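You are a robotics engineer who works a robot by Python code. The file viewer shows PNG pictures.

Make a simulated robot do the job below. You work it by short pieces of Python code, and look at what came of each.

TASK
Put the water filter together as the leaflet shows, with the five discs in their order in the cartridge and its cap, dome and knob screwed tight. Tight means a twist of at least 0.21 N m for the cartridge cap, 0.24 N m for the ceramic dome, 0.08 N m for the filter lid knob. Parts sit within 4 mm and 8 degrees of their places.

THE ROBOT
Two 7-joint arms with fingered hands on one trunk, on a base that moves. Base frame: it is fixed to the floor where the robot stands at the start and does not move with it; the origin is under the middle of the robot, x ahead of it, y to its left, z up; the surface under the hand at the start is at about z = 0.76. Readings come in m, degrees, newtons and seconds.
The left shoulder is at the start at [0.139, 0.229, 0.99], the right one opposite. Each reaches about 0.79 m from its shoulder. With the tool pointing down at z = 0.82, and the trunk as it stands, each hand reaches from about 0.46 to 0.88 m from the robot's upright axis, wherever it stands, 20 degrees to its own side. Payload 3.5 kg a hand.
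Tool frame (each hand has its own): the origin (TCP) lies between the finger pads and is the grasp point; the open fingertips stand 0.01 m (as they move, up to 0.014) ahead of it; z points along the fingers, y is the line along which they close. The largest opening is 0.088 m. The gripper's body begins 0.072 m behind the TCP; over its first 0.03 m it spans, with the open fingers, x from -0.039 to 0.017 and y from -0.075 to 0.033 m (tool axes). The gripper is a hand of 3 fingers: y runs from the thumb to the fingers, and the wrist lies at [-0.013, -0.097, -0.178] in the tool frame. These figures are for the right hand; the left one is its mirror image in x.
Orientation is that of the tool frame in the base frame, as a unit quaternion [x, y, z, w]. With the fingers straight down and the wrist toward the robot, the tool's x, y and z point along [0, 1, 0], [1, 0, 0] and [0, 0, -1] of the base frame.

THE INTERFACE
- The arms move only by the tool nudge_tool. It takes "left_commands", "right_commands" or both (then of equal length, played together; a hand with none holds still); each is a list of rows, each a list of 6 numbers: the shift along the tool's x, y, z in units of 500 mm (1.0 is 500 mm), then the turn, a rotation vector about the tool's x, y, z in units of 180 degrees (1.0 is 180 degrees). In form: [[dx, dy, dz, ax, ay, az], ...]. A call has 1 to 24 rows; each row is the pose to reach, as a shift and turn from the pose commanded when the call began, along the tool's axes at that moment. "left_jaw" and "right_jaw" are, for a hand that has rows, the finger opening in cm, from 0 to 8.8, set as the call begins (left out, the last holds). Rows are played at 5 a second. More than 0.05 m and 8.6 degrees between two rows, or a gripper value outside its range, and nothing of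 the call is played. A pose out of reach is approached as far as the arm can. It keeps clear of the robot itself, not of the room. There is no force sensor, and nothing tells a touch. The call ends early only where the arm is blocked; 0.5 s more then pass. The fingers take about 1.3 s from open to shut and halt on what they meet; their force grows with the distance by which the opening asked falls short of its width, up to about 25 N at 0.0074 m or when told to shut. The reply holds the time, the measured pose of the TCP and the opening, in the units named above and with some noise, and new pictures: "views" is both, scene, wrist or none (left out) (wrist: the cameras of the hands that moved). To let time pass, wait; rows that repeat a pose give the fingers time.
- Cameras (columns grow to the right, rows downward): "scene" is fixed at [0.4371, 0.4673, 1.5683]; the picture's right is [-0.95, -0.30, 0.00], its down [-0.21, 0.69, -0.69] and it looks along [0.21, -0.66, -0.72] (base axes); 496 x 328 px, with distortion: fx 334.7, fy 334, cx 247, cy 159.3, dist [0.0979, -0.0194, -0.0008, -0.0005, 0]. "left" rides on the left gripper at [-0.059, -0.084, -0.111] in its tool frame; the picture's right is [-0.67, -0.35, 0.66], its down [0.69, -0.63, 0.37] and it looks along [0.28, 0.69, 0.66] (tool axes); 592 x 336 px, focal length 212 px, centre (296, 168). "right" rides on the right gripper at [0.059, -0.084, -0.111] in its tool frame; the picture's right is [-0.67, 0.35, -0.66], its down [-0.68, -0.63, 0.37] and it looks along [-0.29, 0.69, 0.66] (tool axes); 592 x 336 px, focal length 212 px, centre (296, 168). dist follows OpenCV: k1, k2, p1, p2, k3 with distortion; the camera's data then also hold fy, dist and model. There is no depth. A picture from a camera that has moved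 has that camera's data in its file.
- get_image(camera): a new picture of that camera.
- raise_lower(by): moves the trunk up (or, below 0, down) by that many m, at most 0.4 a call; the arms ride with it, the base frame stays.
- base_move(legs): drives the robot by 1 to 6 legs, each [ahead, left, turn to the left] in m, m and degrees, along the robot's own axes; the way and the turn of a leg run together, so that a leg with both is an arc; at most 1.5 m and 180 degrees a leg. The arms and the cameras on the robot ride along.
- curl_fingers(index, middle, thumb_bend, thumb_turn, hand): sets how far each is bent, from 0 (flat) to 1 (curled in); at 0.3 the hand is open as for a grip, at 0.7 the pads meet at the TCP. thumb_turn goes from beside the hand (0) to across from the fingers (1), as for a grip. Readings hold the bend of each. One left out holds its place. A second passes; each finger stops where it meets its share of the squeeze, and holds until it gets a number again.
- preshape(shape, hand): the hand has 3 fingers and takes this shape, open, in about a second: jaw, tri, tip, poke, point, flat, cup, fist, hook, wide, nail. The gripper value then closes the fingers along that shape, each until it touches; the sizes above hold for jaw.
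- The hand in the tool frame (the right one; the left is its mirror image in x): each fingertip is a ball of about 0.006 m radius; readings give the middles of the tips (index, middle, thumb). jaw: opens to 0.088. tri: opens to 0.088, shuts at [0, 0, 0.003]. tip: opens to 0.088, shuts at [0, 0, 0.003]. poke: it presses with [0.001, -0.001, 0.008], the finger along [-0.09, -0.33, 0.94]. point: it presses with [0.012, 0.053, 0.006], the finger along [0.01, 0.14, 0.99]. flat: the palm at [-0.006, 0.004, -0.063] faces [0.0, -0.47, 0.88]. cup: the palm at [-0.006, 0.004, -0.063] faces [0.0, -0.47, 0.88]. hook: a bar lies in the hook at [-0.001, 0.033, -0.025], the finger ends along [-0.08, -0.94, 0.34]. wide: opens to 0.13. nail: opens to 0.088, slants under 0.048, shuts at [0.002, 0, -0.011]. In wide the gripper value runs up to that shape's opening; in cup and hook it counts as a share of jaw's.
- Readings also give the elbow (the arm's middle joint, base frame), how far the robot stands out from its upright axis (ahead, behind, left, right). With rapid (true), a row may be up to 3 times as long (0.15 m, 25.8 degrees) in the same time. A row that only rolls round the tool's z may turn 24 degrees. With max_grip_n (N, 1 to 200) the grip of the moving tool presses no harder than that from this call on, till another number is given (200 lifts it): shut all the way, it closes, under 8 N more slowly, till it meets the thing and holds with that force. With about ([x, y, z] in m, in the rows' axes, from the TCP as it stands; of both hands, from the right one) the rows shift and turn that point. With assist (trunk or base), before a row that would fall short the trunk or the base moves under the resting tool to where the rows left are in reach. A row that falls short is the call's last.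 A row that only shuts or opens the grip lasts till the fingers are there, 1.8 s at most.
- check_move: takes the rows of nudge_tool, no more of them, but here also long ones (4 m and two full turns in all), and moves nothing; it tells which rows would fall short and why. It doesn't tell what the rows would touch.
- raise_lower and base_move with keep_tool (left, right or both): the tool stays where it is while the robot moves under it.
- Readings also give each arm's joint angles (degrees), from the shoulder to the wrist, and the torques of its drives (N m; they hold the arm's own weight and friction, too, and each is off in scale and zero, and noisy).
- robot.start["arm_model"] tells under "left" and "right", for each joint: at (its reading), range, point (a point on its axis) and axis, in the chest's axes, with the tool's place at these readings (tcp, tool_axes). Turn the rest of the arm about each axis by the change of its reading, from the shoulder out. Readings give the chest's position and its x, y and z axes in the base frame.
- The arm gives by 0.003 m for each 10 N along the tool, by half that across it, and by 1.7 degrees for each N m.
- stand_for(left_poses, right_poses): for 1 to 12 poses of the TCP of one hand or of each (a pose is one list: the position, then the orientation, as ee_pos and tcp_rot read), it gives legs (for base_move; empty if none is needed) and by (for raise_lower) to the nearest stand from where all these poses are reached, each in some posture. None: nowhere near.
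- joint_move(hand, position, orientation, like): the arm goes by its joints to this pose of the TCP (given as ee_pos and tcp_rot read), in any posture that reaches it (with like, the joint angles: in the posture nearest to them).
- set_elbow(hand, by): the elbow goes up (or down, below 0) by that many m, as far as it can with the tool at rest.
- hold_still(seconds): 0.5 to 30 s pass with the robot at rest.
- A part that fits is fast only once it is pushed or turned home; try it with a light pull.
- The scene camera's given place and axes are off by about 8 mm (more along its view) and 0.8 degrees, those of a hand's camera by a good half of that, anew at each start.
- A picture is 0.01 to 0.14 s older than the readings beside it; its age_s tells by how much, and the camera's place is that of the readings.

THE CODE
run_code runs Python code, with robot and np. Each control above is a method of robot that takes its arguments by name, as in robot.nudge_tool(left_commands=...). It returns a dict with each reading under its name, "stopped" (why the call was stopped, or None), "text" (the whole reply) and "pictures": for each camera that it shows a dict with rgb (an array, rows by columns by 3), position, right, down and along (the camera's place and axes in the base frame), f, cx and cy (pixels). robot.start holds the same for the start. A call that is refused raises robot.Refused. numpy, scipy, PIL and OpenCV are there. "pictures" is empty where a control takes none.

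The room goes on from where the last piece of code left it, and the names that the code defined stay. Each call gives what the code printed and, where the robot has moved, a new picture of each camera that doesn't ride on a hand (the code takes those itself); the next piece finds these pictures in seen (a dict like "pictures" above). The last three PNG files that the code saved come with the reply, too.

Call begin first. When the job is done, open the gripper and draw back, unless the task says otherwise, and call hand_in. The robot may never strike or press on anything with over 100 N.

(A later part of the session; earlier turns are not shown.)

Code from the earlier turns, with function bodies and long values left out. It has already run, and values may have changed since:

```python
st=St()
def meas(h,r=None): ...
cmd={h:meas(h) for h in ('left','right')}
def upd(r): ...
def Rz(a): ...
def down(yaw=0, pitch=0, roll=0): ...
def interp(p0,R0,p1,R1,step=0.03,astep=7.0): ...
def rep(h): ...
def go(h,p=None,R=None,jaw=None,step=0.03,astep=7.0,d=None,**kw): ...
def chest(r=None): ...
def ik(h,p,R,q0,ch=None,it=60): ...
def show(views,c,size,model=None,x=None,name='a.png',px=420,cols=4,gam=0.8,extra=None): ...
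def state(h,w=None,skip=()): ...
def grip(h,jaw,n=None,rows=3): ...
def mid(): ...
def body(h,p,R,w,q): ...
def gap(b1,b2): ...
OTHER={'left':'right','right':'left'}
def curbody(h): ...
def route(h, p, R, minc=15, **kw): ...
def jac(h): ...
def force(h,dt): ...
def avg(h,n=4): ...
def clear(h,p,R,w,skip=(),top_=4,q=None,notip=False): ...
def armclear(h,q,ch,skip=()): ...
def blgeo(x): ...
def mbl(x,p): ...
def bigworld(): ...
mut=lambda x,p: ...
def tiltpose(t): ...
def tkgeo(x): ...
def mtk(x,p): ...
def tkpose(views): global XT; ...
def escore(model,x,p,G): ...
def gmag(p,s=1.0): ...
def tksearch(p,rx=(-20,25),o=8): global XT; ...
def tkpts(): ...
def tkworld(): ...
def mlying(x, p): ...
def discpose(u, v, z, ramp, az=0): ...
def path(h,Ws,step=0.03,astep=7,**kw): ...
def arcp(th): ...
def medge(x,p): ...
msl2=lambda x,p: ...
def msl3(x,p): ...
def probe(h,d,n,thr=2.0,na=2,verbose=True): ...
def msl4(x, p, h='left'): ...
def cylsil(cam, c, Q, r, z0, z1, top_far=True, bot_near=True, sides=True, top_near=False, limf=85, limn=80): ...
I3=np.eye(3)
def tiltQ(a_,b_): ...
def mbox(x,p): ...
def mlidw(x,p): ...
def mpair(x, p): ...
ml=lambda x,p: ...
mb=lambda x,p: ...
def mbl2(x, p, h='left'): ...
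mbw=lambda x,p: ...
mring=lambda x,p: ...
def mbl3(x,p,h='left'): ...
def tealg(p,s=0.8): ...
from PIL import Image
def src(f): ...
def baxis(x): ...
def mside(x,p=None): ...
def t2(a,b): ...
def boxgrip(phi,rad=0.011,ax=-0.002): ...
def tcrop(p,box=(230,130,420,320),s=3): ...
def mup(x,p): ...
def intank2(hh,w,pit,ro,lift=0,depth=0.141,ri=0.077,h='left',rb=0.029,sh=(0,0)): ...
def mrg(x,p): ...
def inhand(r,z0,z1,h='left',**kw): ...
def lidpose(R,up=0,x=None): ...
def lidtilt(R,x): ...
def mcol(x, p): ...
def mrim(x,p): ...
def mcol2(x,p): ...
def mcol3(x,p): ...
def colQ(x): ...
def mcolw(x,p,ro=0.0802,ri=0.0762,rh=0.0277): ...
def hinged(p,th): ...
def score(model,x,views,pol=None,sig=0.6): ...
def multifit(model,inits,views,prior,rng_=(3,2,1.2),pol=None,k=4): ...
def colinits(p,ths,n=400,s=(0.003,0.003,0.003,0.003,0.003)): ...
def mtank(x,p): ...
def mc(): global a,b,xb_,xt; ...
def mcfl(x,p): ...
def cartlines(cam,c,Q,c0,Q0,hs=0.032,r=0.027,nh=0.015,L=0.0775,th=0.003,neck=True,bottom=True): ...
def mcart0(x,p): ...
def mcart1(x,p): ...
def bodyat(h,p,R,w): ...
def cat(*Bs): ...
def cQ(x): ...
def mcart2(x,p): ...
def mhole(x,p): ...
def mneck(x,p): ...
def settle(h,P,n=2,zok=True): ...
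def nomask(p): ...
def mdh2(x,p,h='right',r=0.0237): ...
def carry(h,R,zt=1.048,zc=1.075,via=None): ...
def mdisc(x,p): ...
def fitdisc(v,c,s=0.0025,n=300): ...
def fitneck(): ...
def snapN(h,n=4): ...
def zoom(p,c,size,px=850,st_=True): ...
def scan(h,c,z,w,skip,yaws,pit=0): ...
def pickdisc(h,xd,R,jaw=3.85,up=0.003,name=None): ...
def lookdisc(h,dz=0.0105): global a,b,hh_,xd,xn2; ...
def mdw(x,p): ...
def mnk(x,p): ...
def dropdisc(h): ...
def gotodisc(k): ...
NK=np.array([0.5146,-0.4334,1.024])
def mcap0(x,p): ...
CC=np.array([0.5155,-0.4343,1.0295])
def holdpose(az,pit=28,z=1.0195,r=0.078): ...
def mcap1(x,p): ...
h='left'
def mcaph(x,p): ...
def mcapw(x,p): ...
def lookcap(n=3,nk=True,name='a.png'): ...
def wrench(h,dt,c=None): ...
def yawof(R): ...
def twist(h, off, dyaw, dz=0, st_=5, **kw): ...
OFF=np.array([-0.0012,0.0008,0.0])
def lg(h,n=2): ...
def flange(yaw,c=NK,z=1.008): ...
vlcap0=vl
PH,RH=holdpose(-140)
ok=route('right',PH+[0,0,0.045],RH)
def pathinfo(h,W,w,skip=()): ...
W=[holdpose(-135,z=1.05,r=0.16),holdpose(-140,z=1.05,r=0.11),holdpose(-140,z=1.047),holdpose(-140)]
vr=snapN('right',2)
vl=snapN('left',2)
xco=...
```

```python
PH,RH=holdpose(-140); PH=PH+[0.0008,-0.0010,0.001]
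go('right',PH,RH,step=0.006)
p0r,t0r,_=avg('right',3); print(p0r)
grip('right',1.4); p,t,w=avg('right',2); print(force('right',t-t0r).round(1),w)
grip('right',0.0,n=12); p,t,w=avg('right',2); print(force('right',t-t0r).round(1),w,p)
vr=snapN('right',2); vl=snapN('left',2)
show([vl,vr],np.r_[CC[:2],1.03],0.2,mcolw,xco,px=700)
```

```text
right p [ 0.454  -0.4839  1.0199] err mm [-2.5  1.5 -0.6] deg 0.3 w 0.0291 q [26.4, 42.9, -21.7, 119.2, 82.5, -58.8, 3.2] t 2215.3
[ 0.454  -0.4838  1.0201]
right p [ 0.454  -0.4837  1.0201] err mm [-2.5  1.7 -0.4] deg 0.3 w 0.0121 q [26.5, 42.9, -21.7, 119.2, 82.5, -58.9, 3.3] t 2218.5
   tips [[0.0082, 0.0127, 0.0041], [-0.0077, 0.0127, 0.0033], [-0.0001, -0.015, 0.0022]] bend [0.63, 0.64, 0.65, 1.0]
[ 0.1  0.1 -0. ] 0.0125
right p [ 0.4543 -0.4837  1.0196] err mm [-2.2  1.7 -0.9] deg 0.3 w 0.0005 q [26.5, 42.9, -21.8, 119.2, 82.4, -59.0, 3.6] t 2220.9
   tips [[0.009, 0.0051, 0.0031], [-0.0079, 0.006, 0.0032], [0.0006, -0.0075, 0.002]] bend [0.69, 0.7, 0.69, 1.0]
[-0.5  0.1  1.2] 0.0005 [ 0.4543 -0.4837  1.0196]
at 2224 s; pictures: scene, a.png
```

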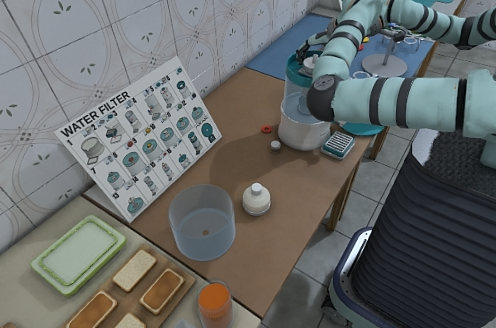

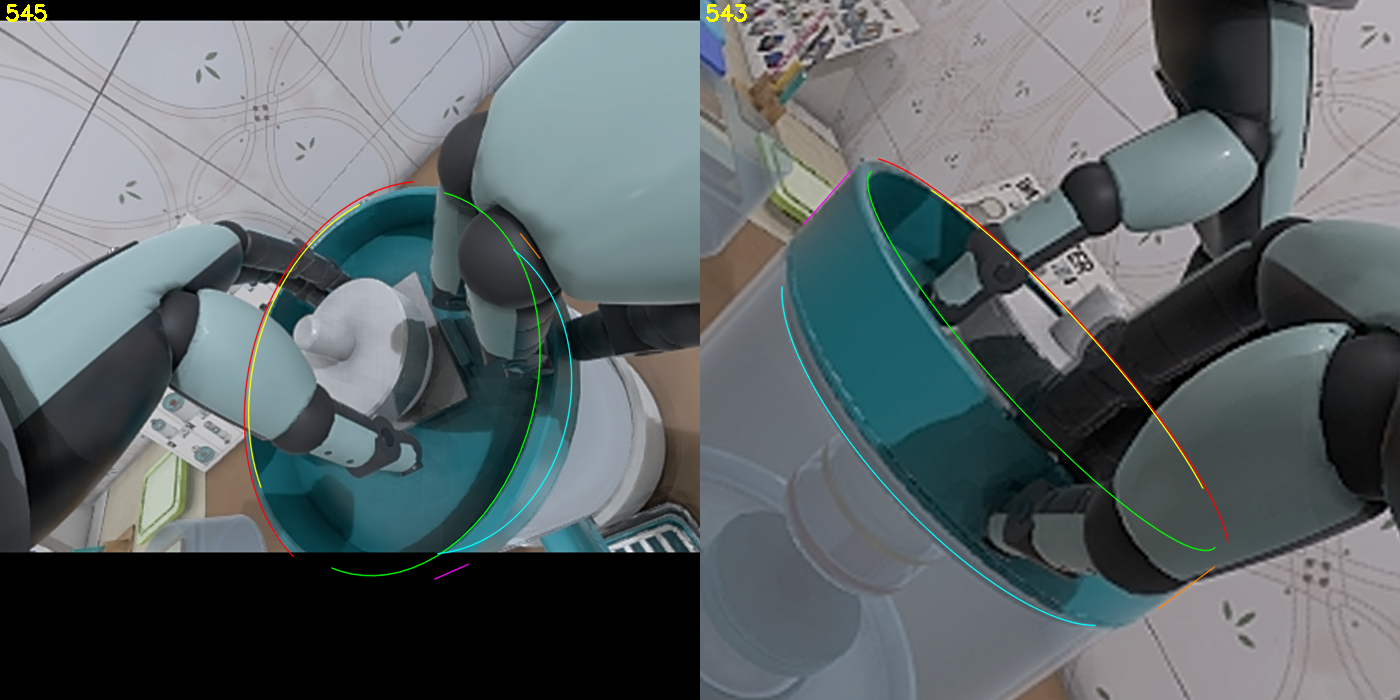

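```python
grip('right',0.0,n=25)
ob=curbody('right')
print([(yw,round(gap(bodyat('left',np.r_[NK[:2],1.024],down(yw),0.074),ob)*1000)) for yw in (-10,-15,-25,-50,-65,-75,-85,-90)])
print(jac('left')[:,4:].round(3))
def avg2(n=3):
    P=[];Tl=[];Tr=[];Y=[];Tp=[];Pr=[]
    for i in range(n):
        r=upd(robot.hold_still(seconds=0.5)); P.append(meas('left')[0]); Pr.append(meas('right')[0]); Tl.append(r['left_joint torques']); Tr.append(r['right_joint torques']); Y.append(yawof(meas('left')[1])); Tp.append(r['left_fingertips'])
    return dict(p=np.mean(P,0),pr=np.mean(Pr,0),tl=np.mean(Tl,0),tr=np.mean(Tr,0),y=np.mean(Y),tips=np.mean(Tp,0),w=r['left_grip_width'])
BASE={}
for i in range(6):
    twist(h,OFF,-10); a=avg2(3); BASE[int(round(yawof(cmd[h][1])))]=a; print(round(a['y'],1),a['p'].round(4),a['tl'].round(2))
twist(h,OFF,60,0,st_=8); lg(h)
```

```text
right p [ 0.4541 -0.4841  1.0196] err mm [-2.4  1.3 -0.9] deg 0.4 w 0.0003 q [26.6, 42.9, -21.8, 119.2, 82.3, -59.1, 3.8] t 2225.1
   tips [[0.0081, 0.005, 0.0036], [-0.0067, 0.0053, 0.0028], [-0.0004, -0.0056, 0.0023]] bend [0.7, 0.7, 0.7, 1.0]
[(-10, 31), (-15, 35), (-25, 39), (-50, 50), (-65, 42), (-75, 34), (-85, 25), (-90, 21)]
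[[-0.178 -0.12   0.002]
 [ 0.012 -0.137 -0.031]
 [-0.094 -0.032  0.008]
 [ 0.192 -0.746 -0.586]
 [ 0.95   0.664  0.159]
 [-0.247 -0.053  0.795]]
-24.9 [ 0.514  -0.4345  1.0241] [17.69  3.57  4.04  2.67 -0.46 -0.08  0.01]
-34.7 [ 0.5129 -0.4342  1.0244] [17.74  3.48  3.96  2.68 -0.39  0.    0.02]
-45.0 [ 0.5142 -0.432   1.026 ] [17.83  3.45  3.91  2.63 -0.34  0.09  0.04]
-55.2 [ 0.5148 -0.4338  1.0255] [17.73  4.01  3.96  2.85 -0.26  0.23  0.04]
-64.7 [ 0.515  -0.4345  1.0252] [18.11  3.91  3.88  2.84 -0.18  0.29  0.02]
-74.8 [ 0.516  -0.4354  1.0255] [18.26  4.25  3.79  2.95 -0.08  0.38  0.02]
  yaw -15.3 lag -0.28 [ 0.5128 -0.4343  1.0261] zlag 0.2 t [17.24  3.42  3.82  2.55 -0.5  -0.17  0.  ] w 0.0720 tips x [-6.5  7.6 -0.3]
at 2242 s; pictures: scene
```

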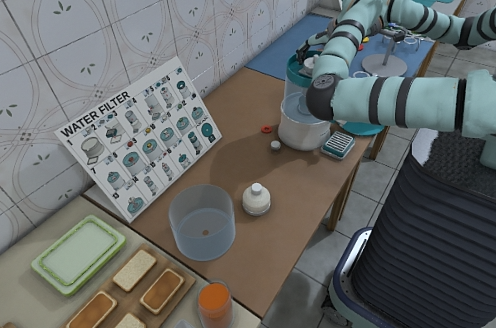

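```python
def stroke(n=6,da=-10,dz=-0.0001,lim=0.35,na=2,base=None):
    base=BASE if base is None else base; out=[]
    for i in range(n):
        twist(h,OFF,da,dz); a=avg2(na); ys=sorted(base); y=yawof(cmd[h][1])
        bl=np.array([np.interp(y,ys,[base[k]['tl'][j] for k in ys]) for j in range(7)]); br=np.mean([base[k]['tr'] for k in ys],0)
        W=wrench(h,a['tl']-bl); Fr=force('right',a['tr']-br)
        print('  yaw %.1f'%a['y'],a['p'].round(4),'F',W[:3].round(1),'Mz %.2f'%W[5],'dt567',(a['tl']-bl)[4:].round(2),'Fr',Fr.round(1),'w %.4f'%a['w'],'tipx',(a['tips'][:,0]*1000).round(1))
        out.append(W)
        if abs(W[5])>lim: break
    return out
def back(jaw=7.3,to=-15,up=0.0005):
    grip(h,jaw); go(h,d=[0,0,up],quiet=True); twist(h,OFF,to-yawof(cmd[h][1]),0,st_=8); lg(h)
go(h,d=[0.0008,0,-0.001],quiet=True)
grip(h,6.5); grip(h,5.5); lg(h)
o=stroke()
vl=snapN('left',2); vr=snapN('right',2); show([vl,vr],np.r_[CC[:2],1.02],0.16,lambda x_,p:flange(-24),xco,px=700)
```

```text
left p [ 0.514  -0.4337  1.0249] err mm [-0.2 -1.8 -0.1] deg 0.4 w 0.0651 q [72.7, 21.0, -58.3, 97.2, 76.8, -122.6, 121.1] t 2243.9
   tips [[-0.0069, 0.0393, 0.0031], [0.0076, 0.0396, 0.0037], [0.0001, -0.0405, 0.0022]] bend [0.4, 0.4, 0.4, 0.99]
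left p [ 0.5141 -0.4337  1.0248] err mm [-0.1 -1.8 -0.2] deg 0.4 w 0.0585 q [72.7, 21.0, -58.3, 97.2, 76.9, -122.6, 121.1] t 2245.4
   tips [[-0.0072, 0.0353, 0.0041], [0.007, 0.0354, 0.0025], [-0.0004, -0.035, 0.0034]] bend [0.44, 0.44, 0.44, 0.99]
  yaw -15.3 lag -0.28 [ 0.5142 -0.4337  1.0248] zlag -0.2 t [17.64  3.31  4.07  2.83 -0.48 -0.08  0.05] w 0.0580 tips x [-8.2  7.  -0.4]
  yaw -24.9 [ 0.5145 -0.4342  1.0244] F [-1.5 -0.3 -0.7] Mz -0.01 dt567 [ 0.37  0.21 -0.01] Fr [ 0.7 -0.1  0.3] w 0.0549 tipx [-7.4  7.8  0. ]
  yaw -35.0 [ 0.5158 -0.4333  1.0252] F [0.2 0.2 0.2] Mz -0.04 dt567 [-0.05 -0.   -0.01] Fr [0.  0.3 0.5] w 0.0545 tipx [-7.6  7.1  0.1]
  yaw -45.1 [ 0.5141 -0.4336  1.0246] F [ 0.7 -0.1 -0.1] Mz -0.07 dt567 [-0.08  0.   -0.04] Fr [-0.4 -0.4  1.9] w 0.0549 tipx [-8.1  7.1 -1. ]
  yaw -54.7 [ 0.5142 -0.4345  1.0246] F [ 1.9  0.5 -0.7] Mz -0.11 dt567 [-0.3  -0.27 -0.13] Fr [-0.9 -0.7  1.9] w 0.0553 tipx [-8.1  7.1 -1. ]
  yaw -64.9 [ 0.5165 -0.4346  1.0243] F [ 0.6 -0.7 -0.2] Mz 0.01 dt567 [-0.18 -0.04 -0.05] Fr [-0.7 -0.4  1.7] w 0.0553 tipx [-8.1  7.1  0.1]
  yaw -75.1 [ 0.5171 -0.4347  1.0242] F [1.1 1.1 0.3] Mz -0.04 dt567 [-0.2  -0.16 -0.05] Fr [-0.8 -1.   1.5] w 0.0556 tipx [-8.1  7.1  0.1]
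at 2260 s; pictures: scene, a.png
```

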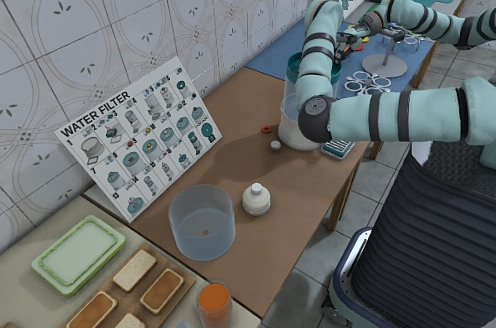

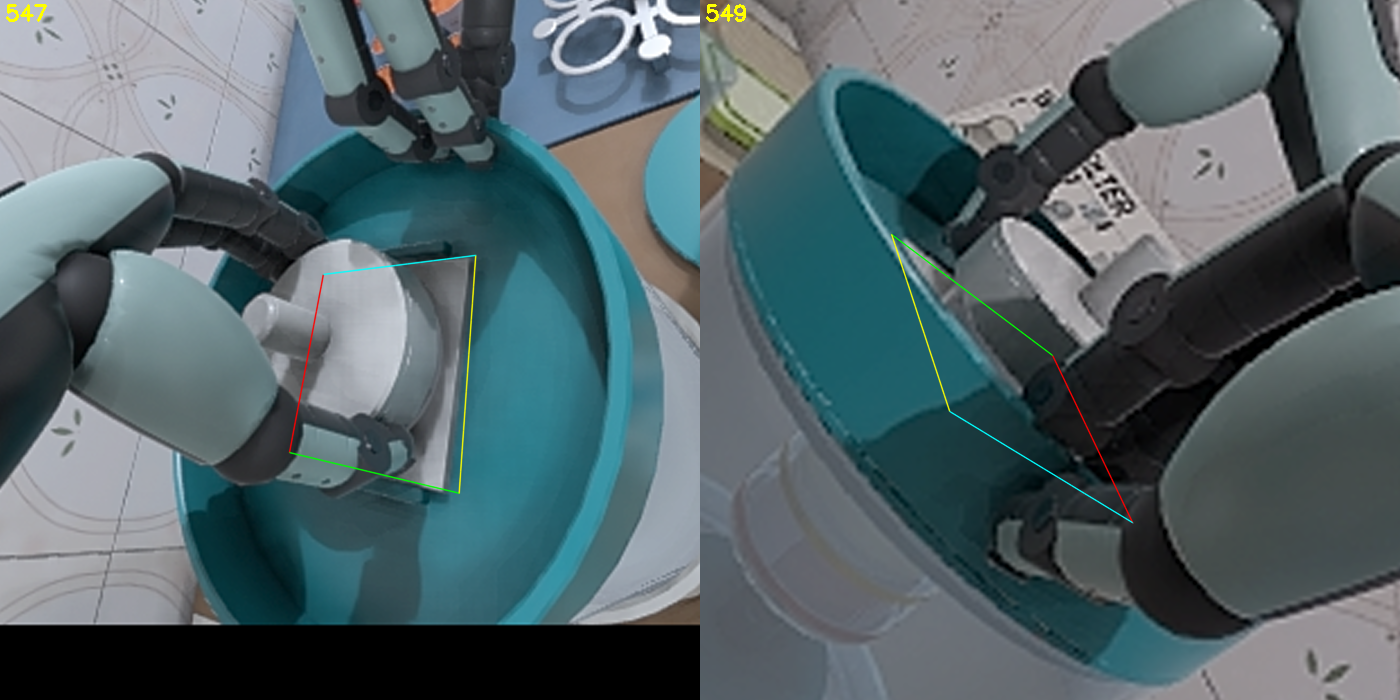

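```python
back()
go(h,d=[0,0,-0.0003],quiet=True)
grip(h,6.5); grip(h,5.5); lg(h)
o=stroke()
vl=snapN('left',2); vr=snapN('right',2); show([vl,vr],np.r_[CC[:2],1.02],0.16,lambda x_,p:flange(-24),xco,px=700)
```

```text
left p [ 0.5172 -0.4347  1.0242] err mm [ 1.6 -2.5 -0.2] deg 0.3 w 0.0733 q [66.4, 29.2, -49.5, 94.2, 85.5, -83.3, 35.0] t 2261.1
   tips [[-0.0069, 0.0435, 0.0028], [0.0064, 0.0416, 0.0035], [0.0003, -0.0434, 0.0029]] bend [0.37, 0.37, 0.37, 0.98]
  yaw -14.8 lag 0.21 [ 0.5145 -0.4348  1.0235] zlag -1.4 t [17.42  3.7   3.77  2.63 -0.51 -0.14 -0.03] w 0.0733 tips x [-6.9  6.4  0.3]
left p [ 0.5146 -0.4348  1.0235] err mm [ 0.4 -2.9 -1.1] deg 0.3 w 0.0656 q [72.8, 20.9, -58.6, 96.8, 76.9, -122.4, 121.3] t 2266.1
   tips [[-0.0068, 0.0378, 0.0032], [0.0074, 0.0398, 0.0034], [-0.0002, -0.0406, 0.0018]] bend [0.4, 0.4, 0.4, 0.99]
left p [ 0.5151 -0.4348  1.0233] err mm [ 0.9 -2.9 -1.3] deg 0.3 w 0.0566 q [72.8, 20.9, -58.6, 96.8, 76.8, -122.4, 121.3] t 2267.6
   tips [[-0.0073, 0.0352, 0.003], [0.0067, 0.0353, 0.0021], [0.0003, -0.035, 0.0018]] bend [0.44, 0.44, 0.45, 0.99]
  yaw -14.8 lag 0.21 [ 0.5147 -0.4346  1.0234] zlag -1.2 t [17.92  2.76  3.85  3.13 -0.38  0.1   0.02] w 0.0561 tips x [-7.3  6.7  0.3]
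  yaw -24.8 [ 0.5147 -0.4348  1.0233] F [-1.7 -2.  -0.1] Mz 0.03 dt567 [0.25 0.38 0.03] Fr [1.2 0.5 1.7] w 0.0563 tipx [-7.3  6.7 -0.2]
  yaw -35.1 [ 0.5144 -0.4337  1.0239] F [0.4 0.8 0.2] Mz -0.06 dt567 [ 0.   -0.16 -0.08] Fr [ 0.2 -0.9  1.4] w 0.0564 tipx [-7.3  6.7 -0.3]
  yaw -45.1 [ 0.5156 -0.435   1.024 ] F [-0.2 -0.2  0.6] Mz -0.10 dt567 [ 0.08  0.19 -0.01] Fr [-0.  -0.4  1.7] w 0.0564 tipx [-7.3  6.7 -0.3]
  yaw -54.7 [ 0.516  -0.4349  1.0239] F [ 0.6 -0.4  0.2] Mz 0.00 dt567 [-0.13 -0.1  -0.05] Fr [ 0.5 -0.4  1.4] w 0.0564 tipx [-7.3  6.7 -0.3]
  yaw -64.9 [ 0.5158 -0.4349  1.0239] F [-0.6 -1.   0.8] Mz 0.01 dt567 [0.05 0.22 0.02] Fr [ 0.1 -0.1  1.3] w 0.0564 tipx [-7.3  6.7 -0.3]
  yaw -75.1 [ 0.515  -0.4342  1.0241] F [ 0.1 -0.5 -0.7] Mz -0.06 dt567 [ 0.05  0.02 -0.03] Fr [0.3 0.  1.5] w 0.0563 tipx [-7.3  6.7  0.2]
at 2281 s; pictures: scene, a.png
```

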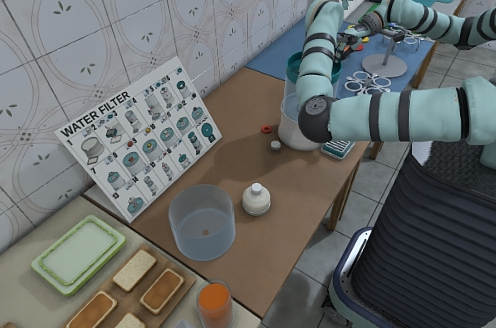

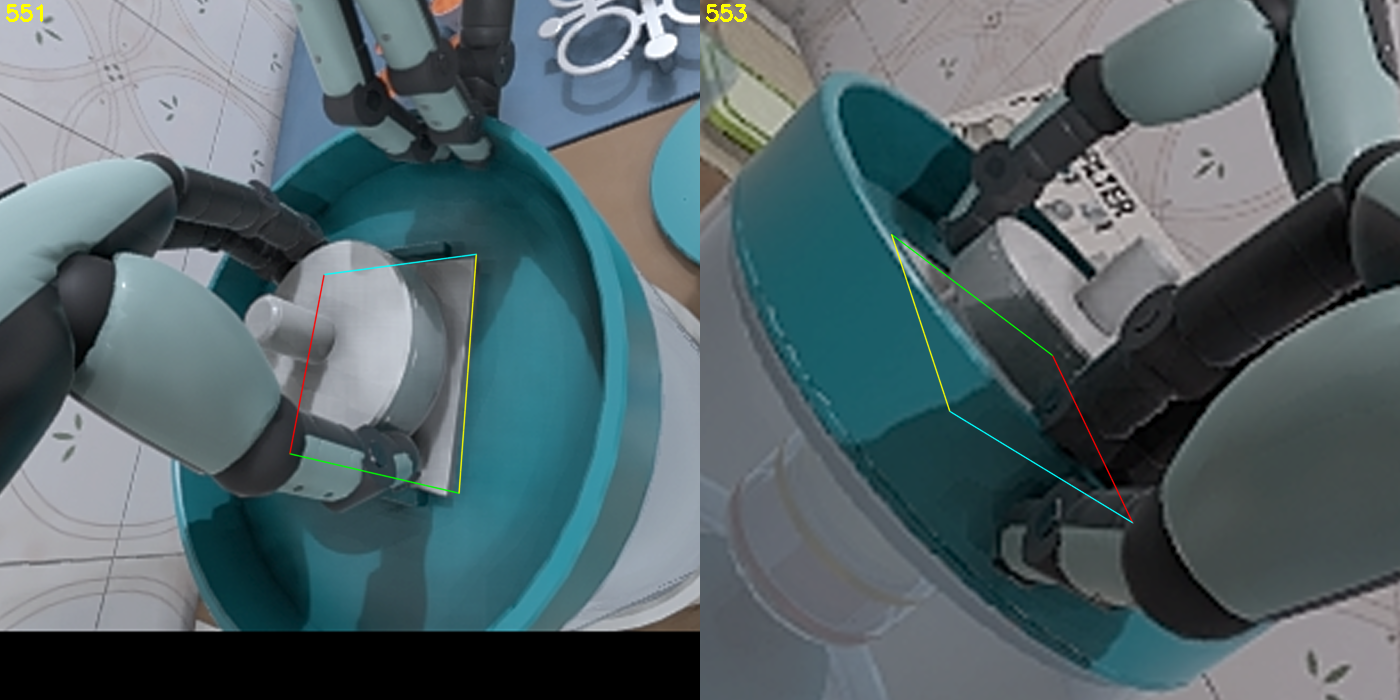

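```python
back()
go(h,d=[0,0,-0.0005],quiet=True)
grip(h,6.5); grip(h,5.5); lg(h)
o=stroke()
vl=snapN('left',2); vr=snapN('right',2); show([vl,vr],np.r_[CC[:2],1.02],0.16,lambda x_,p:flange(-24),xco,px=700)
```

```text
left p [ 0.5149 -0.4344  1.0238] err mm [-0.7 -2.2 -0.2] deg 0.1 w 0.0707 q [66.4, 29.3, -49.9, 94.4, 85.2, -82.8, 35.1] t 2283.3
   tips [[-0.0067, 0.0433, 0.0036], [0.0067, 0.0419, 0.0031], [0.0, -0.0436, 0.002]] bend [0.37, 0.37, 0.38, 0.99]
  yaw -15.1 lag -0.11 [ 0.5146 -0.4345  1.0228] zlag -1.7 t [17.59  3.86  3.84  2.5  -0.46 -0.2   0.06] w 0.0707 tips x [-6.7  6.7  0. ]
left p [ 0.5143 -0.4349  1.0226] err mm [ 0.1 -3.  -1.4] deg 0.3 w 0.066 q [73.0, 21.2, -59.2, 97.1, 76.7, -121.7, 121.6] t 2288.8
   tips [[-0.0073, 0.0378, 0.0045], [0.008, 0.0374, 0.0034], [-0.0008, -0.0393, 0.0027]] bend [0.4, 0.41, 0.4, 0.99]
left p [ 0.514  -0.4348  1.0225] err mm [-0.2 -2.9 -1.5] deg 0.3 w 0.0568 q [73.0, 21.2, -59.3, 97.1, 76.6, -121.7, 121.6] t 2290.3
   tips [[-0.0076, 0.0337, 0.0029], [0.0075, 0.0351, 0.0024], [-0.0005, -0.0345, 0.0028]] bend [0.44, 0.44, 0.45, 0.99]
  yaw -15.0 lag 0.05 [ 0.5142 -0.4348  1.0224] zlag -1.5 t [18.12  3.32  4.04  2.55 -0.52 -0.14  0.03] w 0.0571 tips x [-6.7  7.5  0.1]
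  yaw -25.0 [ 0.5138 -0.434   1.0243] F [ 0.2  0.9 -0.1] Mz 0.01 dt567 [-0.03 -0.25 -0.08] Fr [-0.2 -1.3  0.2] w 0.0554 tipx [-7.7  7.4 -1.1]
  yaw -34.8 [ 0.514  -0.4329  1.0242] F [0.2 0.6 0.1] Mz -0.06 dt567 [-0.07 -0.04 -0.03] Fr [ 0.2 -0.8  0.4] w 0.0553 tipx [-8.6  7.4 -1.1]
  yaw -44.7 [ 0.5143 -0.4342  1.0232] F [1.1 0.5 0.1] Mz -0.05 dt567 [-0.16 -0.08 -0.01] Fr [ 0.1 -0.4  0.3] w 0.0556 tipx [-8.6  7.4  0. ]
  yaw -55.1 [ 0.5142 -0.4346  1.0233] F [ 0.5 -1.5 -0.4] Mz -0.00 dt567 [-0.06  0.09 -0.  ] Fr [-0.4  0.2 -0.3] w 0.0550 tipx [-8.6  7.2  0. ]
  yaw -64.8 [ 0.5148 -0.4341  1.0232] F [ 0.1  1.2 -0.4] Mz -0.09 dt567 [ 0.05 -0.09 -0.04] Fr [ 0.8  0.  -0.2] w 0.0546 tipx [-7.3  7.1  0. ]
  yaw -74.9 [ 0.5151 -0.434   1.0228] F [ 0.4  0.2 -0.4] Mz -0.08 dt567 [-0.08 -0.12 -0.09] Fr [-0.3  0.  -0.4] w 0.0546 tipx [-7.2  7.4 -0.5]
at 2304 s; pictures: scene, a.png
```

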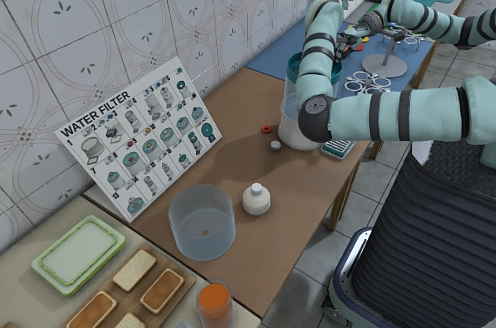

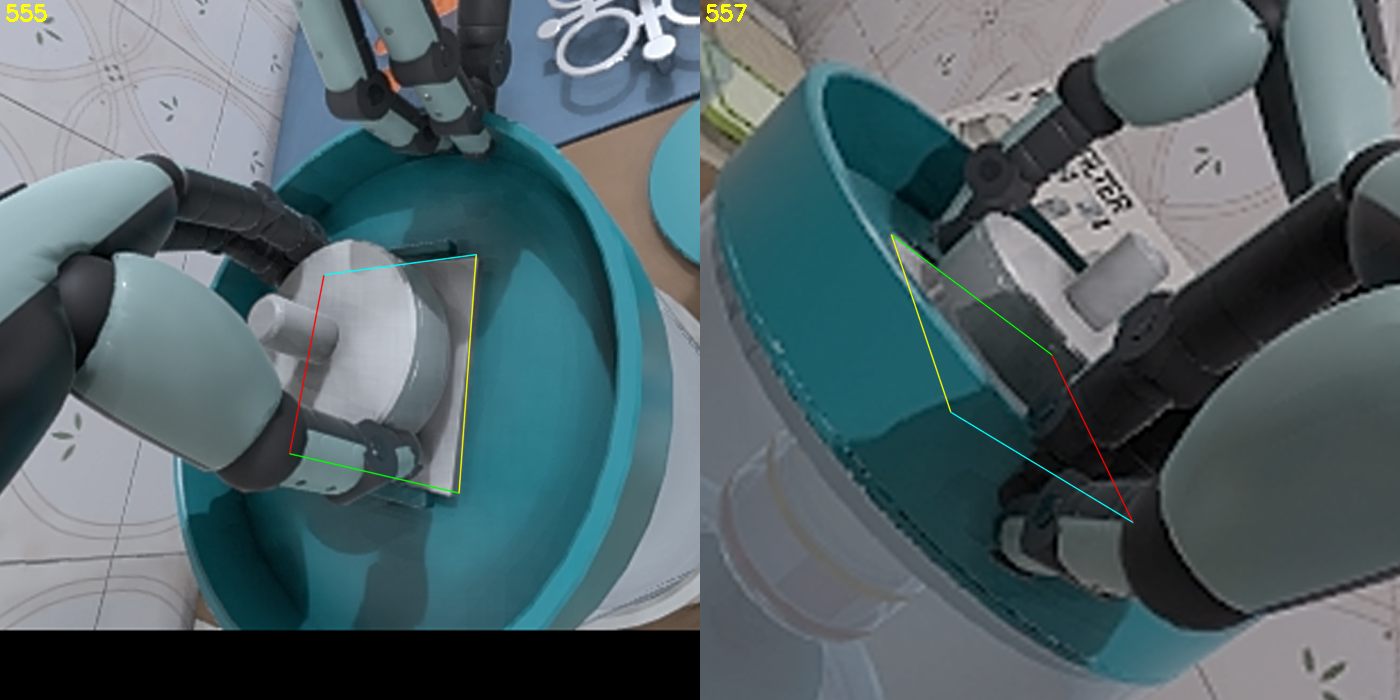

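```python
back()
go(h,d=[0,0.0005,-0.0005],quiet=True)
grip(h,6.5); grip(h,5.5); lg(h)
o=stroke()
vl=snapN('left',2); vr=snapN('right',2); show([vl,vr],np.r_[CC[:2],1.02],0.16,lambda x_,p:flange(-24),xco,px=700)
```

```text
left p [ 0.5152 -0.4342  1.0227] err mm [-0.4 -2.  -0.7] deg 0.1 w 0.0729 q [66.6, 29.6, -50.4, 94.3, 85.3, -82.1, 35.0] t 2306.0
   tips [[-0.0078, 0.042, 0.0028], [0.0076, 0.0426, 0.0032], [-0.0001, -0.0423, 0.0022]] bend [0.37, 0.37, 0.37, 0.98]
  yaw -15.3 lag -0.27 [ 0.5148 -0.434   1.0236] zlag -0.3 t [17.76  3.86  3.9   2.23 -0.48 -0.14 -0.02] w 0.0729 tips x [-7.8  7.6 -0.1]
left p [ 0.5136 -0.4329  1.0228] err mm [-0.6 -1.5 -0.6] deg 0.2 w 0.0639 q [74.1, 21.9, -60.6, 97.0, 77.4, -120.5, 122.0] t 2311.0
   tips [[-0.0066, 0.0382, 0.0029], [0.0066, 0.0392, 0.0026], [0.0001, -0.0404, 0.0023]] bend [0.41, 0.4, 0.41, 0.99]
left p [ 0.5137 -0.433   1.0225] err mm [-0.5 -1.6 -0.9] deg 0.3 w 0.0564 q [74.1, 21.9, -60.6, 97.0, 77.4, -120.5, 122.1] t 2312.5
   tips [[-0.007, 0.0353, 0.003], [0.0074, 0.0357, 0.003], [-0.0007, -0.035, 0.0024]] bend [0.43, 0.43, 0.46, 0.99]
  yaw -14.7 lag 0.30 [ 0.5138 -0.433   1.0225] zlag -0.9 t [18.2   3.6   4.08  2.26 -0.56 -0.35 -0.02] w 0.0571 tips x [-7.   7.4  0.7]
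  yaw -24.7 [ 0.5135 -0.4326  1.0227] F [ 0.3 -0.5 -0. ] Mz 0.01 dt567 [-0.06 -0.02 -0.02] Fr [-0.9  0.5 -2.2] w 0.0567 tipx [-7.   7.8  0.3]
  yaw -34.8 [ 0.515  -0.4343  1.0238] F [0.6 0.5 0.8] Mz 0.03 dt567 [-0.18 -0.16  0.  ] Fr [-1.7  0.7 -4. ] w 0.0568 tipx [-7.   6.8 -0.6]
  yaw -45.0 [ 0.5148 -0.4342  1.0236] F [0.7 0.9 0.1] Mz -0.20 dt567 [ 0.01 -0.09 -0.14] Fr [-1.4  0.8 -2.8] w 0.0581 tipx [-7.4  7.  -0.2]
  yaw -55.0 [ 0.5152 -0.434   1.0238] F [ 2.2 -0.1  0.6] Mz -0.07 dt567 [-0.45 -0.19 -0.1 ] Fr [-0.8  1.1 -2.2] w 0.0580 tipx [-7.1  7.1  0. ]
  yaw -65.2 [ 0.5152 -0.4342  1.0236] F [1.6 1.3 0.8] Mz -0.08 dt567 [-0.31 -0.2  -0.09] Fr [-1.5  1.2 -2.7] w 0.0576 tipx [-7.1  7.1  0.2]
  yaw -74.7 [ 0.5139 -0.434   1.0215] F [1.2 2.5 0.7] Mz -0.09 dt567 [-0.15 -0.38 -0.09] Fr [-1.7  1.3 -2.9] w 0.0566 tipx [-7.8  7.1  0.1]
at 2327 s; pictures: scene, a.png
```

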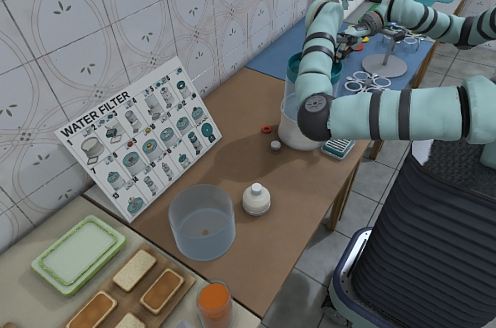

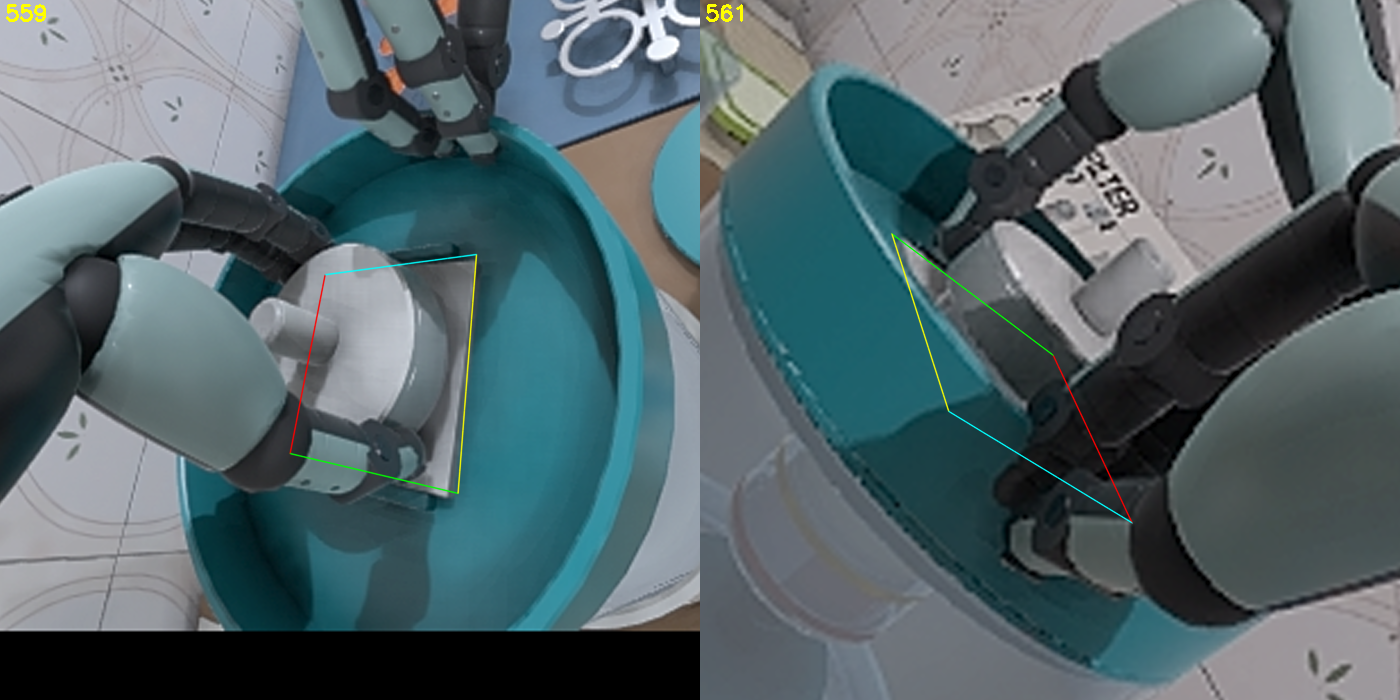

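```python
rep('right'); print(st.r['right_fingertips'],st.r['right_bend'],st.r['chest position'])
P_=meas('right')[0]
show([vl,vr],P_,0.07,px=700,gam=0.6)
```

```text
right p [ 0.4543 -0.4846  1.0207] err mm [-2.2  0.8  0.2] deg 0.6 w 0.0003 q [26.8, 43.1, -21.9, 119.6, 81.9, -59.5, 4.6] t 2327.1
[[0.0082, 0.0018, 0.0032], [-0.0076, 0.0035, 0.0029], [-0.0003, -0.003, 0.002]] [0.7, 0.71, 0.72, 1.0] [0.044, -0.2519, 1.2281]
at 2327 s; pictures: a.png
```

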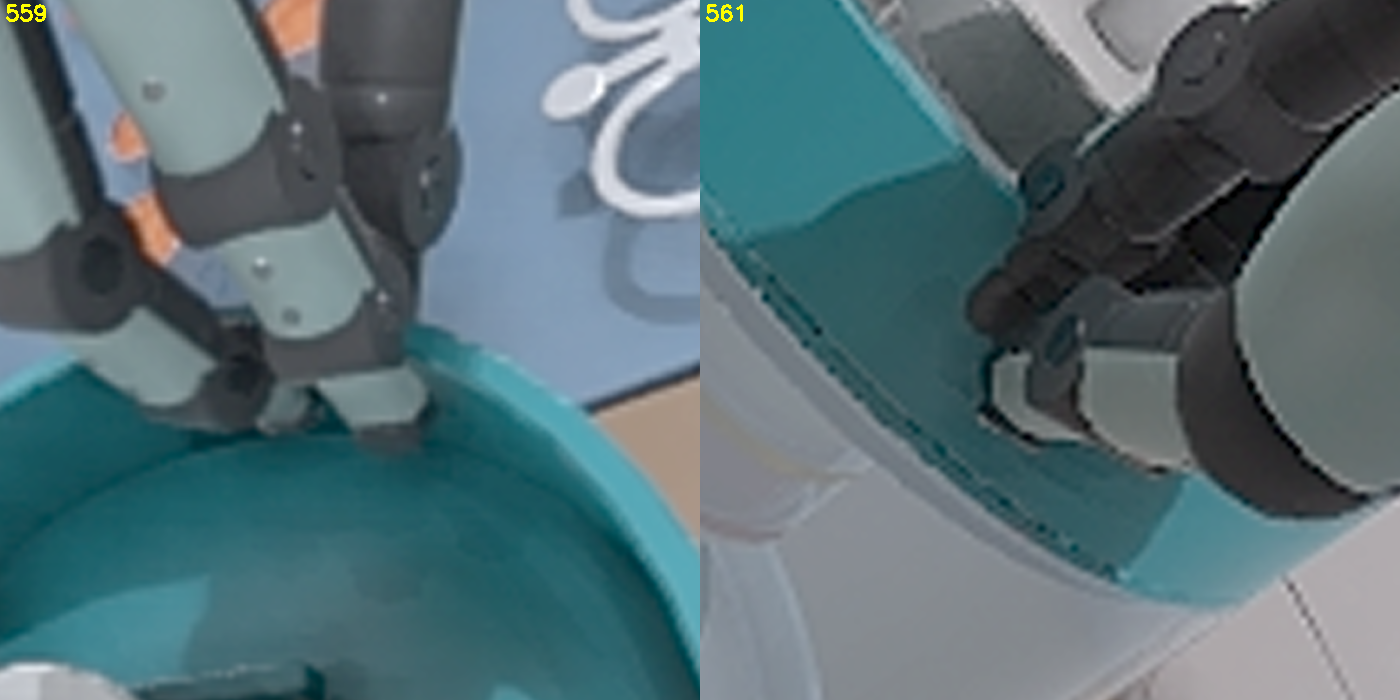

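```python
grip('right',1.6,n=200)
vl=snapN('left',2); vr=snapN('right',2)
a=show([vl,vr],P_,0.07,px=700,gam=0.6,name=None); b=show([vl,vr],np.r_[CC[:2],1.02],0.16,lambda x_,p:flange(-24),xco,px=700,name=None)
Image.fromarray(np.vstack([a,b])).save('a.png')
```

```text
right p [ 0.4541 -0.4844  1.021 ] err mm [-2.4  1.   0.5] deg 0.3 w 0.0134 q [26.5, 42.9, -21.8, 119.3, 82.4, -58.9, 3.5] t 2329.4
   tips [[0.0063, 0.0134, 0.0042], [-0.0078, 0.0146, 0.0034], [0.0003, -0.0151, 0.0032]] bend [0.62, 0.63, 0.64, 1.0]
at 2331 s; pictures: scene, a.png
```

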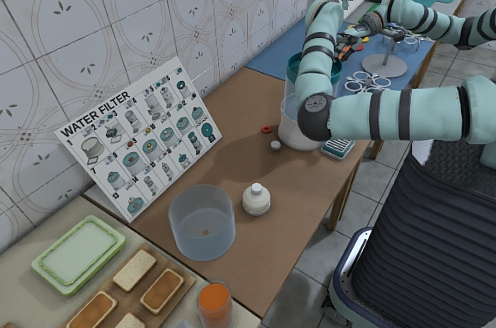

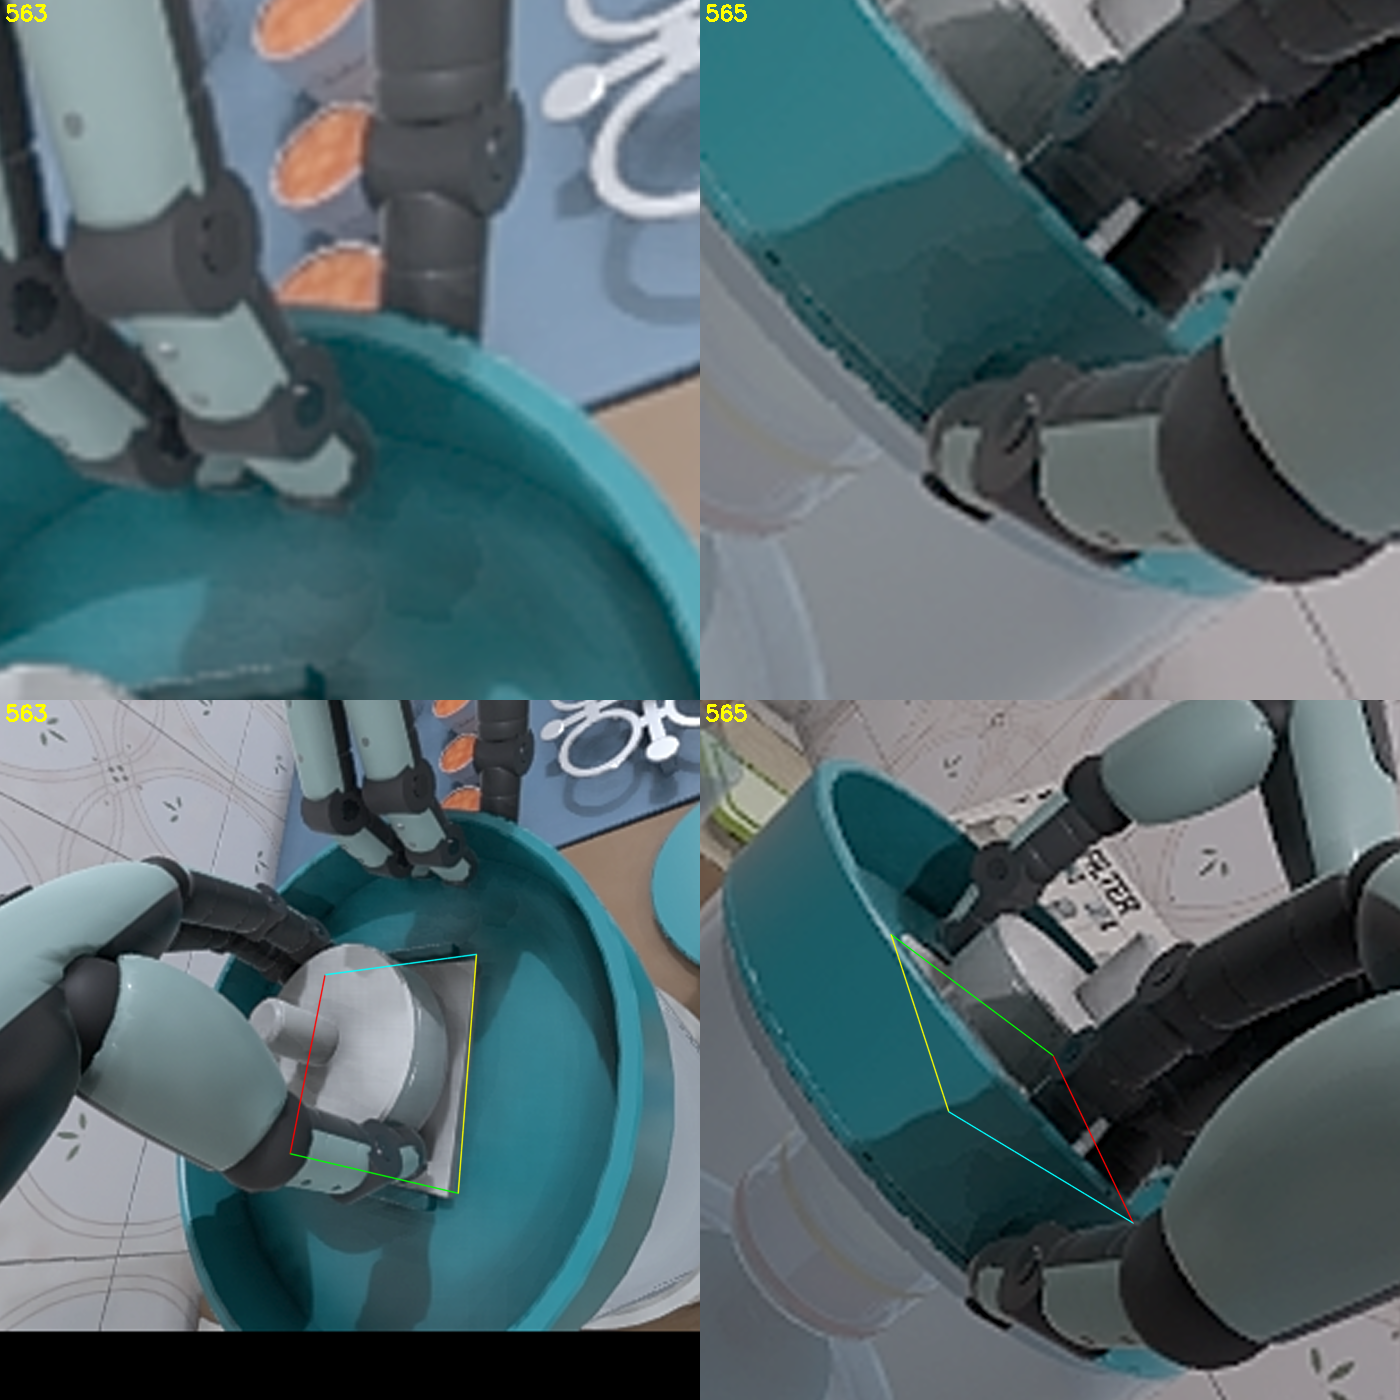

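```python
back()
vl=snapN('left',4)
def mcapfl(x,p):
    c=np.r_[x[:2],x[2]]; cam=p['position']
    L=cylsil(cam,c,I3,0.0322,-0.015,0,top_near=True,limn=70)+cylsil(cam,c,I3,0.0065,0,0.0215,top_near=True)
    t=np.linspace(-0.9,0.9,20)
    for k in (2,3):
        n=Rz(-24+x[4]*1000+90*k)@np.array([1,0,0.]); e=np.cross([0,0,1.],n); L+=2*[np.r_[x[:2],x[2]-x[3]]+0.033*(n[None]+t[:,None]*e[None])]
    return L
ims=[]
for q in (vlcap0,vl):
    xx=multifit(mcapfl,[np.array([0.5148+a,-0.434+b,z,g,0]) for a in (-0.002,0,0.002) for b in (-0.002,0,0.002) for z,g in ((1.0335,0.024),(1.031,0.021))],[q],prior=[0.005,0.005,0.005,0.005,0.004])
    ims.append(show([q],xx[:3]-[0,0,0.012],0.09,mcapfl,xx,px=700,name=None))
Image.fromarray(np.hstack(ims)).save('a.png')
```

```text
left p [ 0.5137 -0.434   1.0218] err mm [-1.9 -2.3 -1. ] deg 0.2 w 0.0735 q [67.4, 30.2, -51.6, 94.4, 85.6, -81.3, 35.5] t 2333.0
   tips [[-0.0083, 0.0422, 0.0036], [0.0064, 0.0435, 0.0044], [0.0005, -0.0437, 0.0026]] bend [0.37, 0.37, 0.37, 0.98]
  yaw -15.3 lag -0.27 [ 0.5128 -0.4341  1.0234] zlag 0.2 t [17.66  3.76  3.92  2.42 -0.46 -0.15  0.  ] w 0.0736 tips x [-8.3  6.4 -1.3]
best [ 0.5144 -0.4336  1.0342  0.0262 -0.0006] [0.0599 0.0597 0.0604 0.0603]
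best [ 0.5155 -0.4358  1.0329  0.0243 -0.0038] [0.0596 0.0562 0.0604 0.0608]
at 2339 s; pictures: scene, a.png
```

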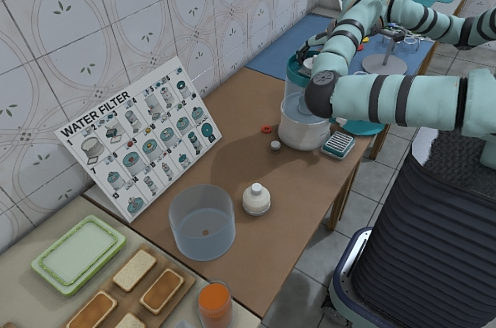

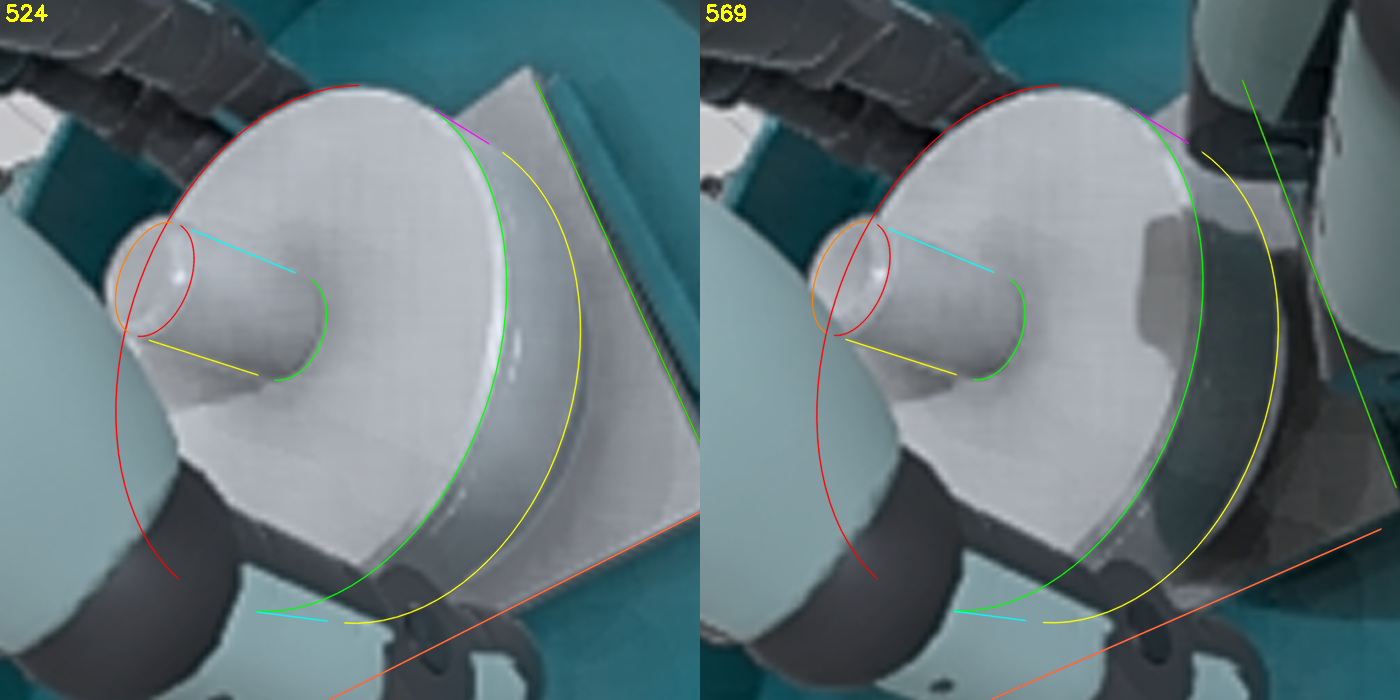

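```python
grip('right',0.0,n=12)
go(h,d=[0.0005,0.0003,-0.0003],quiet=True)
grip(h,6.5); grip(h,5.5); lg(h)
o=stroke()
print(st.r['right_fingertips'])
vl=snapN('left',2); vr=snapN('right',2); show([vl,vr],np.r_[CC[:2],1.02],0.16,lambda x_,p:flange(-24),xco,px=700)
```

```text
right p [ 0.4553 -0.4848  1.0205] err mm [-1.2  0.6  0. ] deg 0.4 w 0.0001 q [26.7, 43.0, -21.8, 119.5, 82.2, -59.3, 4.2] t 2340.5
   tips [[0.0084, 0.0058, 0.0032], [-0.0075, 0.0066, 0.0038], [0.0, -0.0056, 0.0029]] bend [0.68, 0.7, 0.7, 1.0]
left p [ 0.514  -0.4339  1.0233] err mm [-0.7 -2.8  0.3] deg 0.4 w 0.0594 q [74.0, 22.2, -60.5, 97.5, 77.1, -120.1, 121.6] t 2342.6
   tips [[-0.0069, 0.0354, 0.0045], [0.0085, 0.0355, 0.003], [0.0002, -0.0338, 0.0035]] bend [0.43, 0.43, 0.43, 0.99]
left p [ 0.5141 -0.434   1.0233] err mm [-0.6 -2.9  0.3] deg 0.4 w 0.0562 q [74.0, 22.2, -60.5, 97.4, 77.1, -120.1, 121.6] t 2343.9
   tips [[-0.0072, 0.0343, 0.0039], [0.008, 0.0348, 0.0042], [0.0002, -0.0338, 0.0035]] bend [0.44, 0.44, 0.45, 1.0]
  yaw -15.3 lag -0.27 [ 0.514  -0.4339  1.0232] zlag 0.2 t [17.81  3.18  4.14  2.6  -0.32 -0.05  0.03] w 0.0559 tips x [-8.4  8.1  0.2]
  yaw -25.0 [ 0.5148 -0.4335  1.022 ] F [-0.8 -0.6 -0.3] Mz 0.05 dt567 [0.22 0.14 0.01] Fr [ 0.4  0.2 -0.5] w 0.0551 tipx [-7.1  8.8  0.5]
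  yaw -35.2 [ 0.5153 -0.4333  1.022 ] F [1.3 0.5 0. ] Mz -0.05 dt567 [-0.11 -0.17 -0.03] Fr [-0.8 -0.6 -1.7] w 0.0550 tipx [-7.3  7.5 -1.3]
  yaw -44.7 [ 0.515  -0.4337  1.0218] F [ 0.9 -0.2  0.3] Mz -0.11 dt567 [-0.14  0.02 -0.05] Fr [-0.7 -0.2 -1.6] w 0.0554 tipx [-7.3  7.5 -1.3]
  yaw -55.0 [ 0.5154 -0.4342  1.0215] F [2.  1.  0.5] Mz -0.13 dt567 [-0.3  -0.23 -0.1 ] Fr [-1.9 -0.2 -1.3] w 0.0556 tipx [-7.3  6.9 -0.9]
  yaw -65.0 [ 0.5154 -0.4339  1.0215] F [ 0.6 -0.9  0.4] Mz -0.08 dt567 [-0.01  0.17 -0.  ] Fr [-1.   1.1 -1.5] w 0.0553 tipx [-7.4  6.9 -0.9]
  yaw -75.2 [ 0.5154 -0.4343  1.0213] F [ 0.1 -0.4  0.1] Mz -0.07 dt567 [0.11 0.11 0.01] Fr [ 1.1  0.5 -0.7] w 0.0550 tipx [-6.6  7.9  0. ]
[[0.0067, 0.0033, 0.0036], [-0.007, 0.0052, 0.0035], [0.0009, -0.0056, 0.0027]]
at 2358 s; pictures: scene, a.png
```

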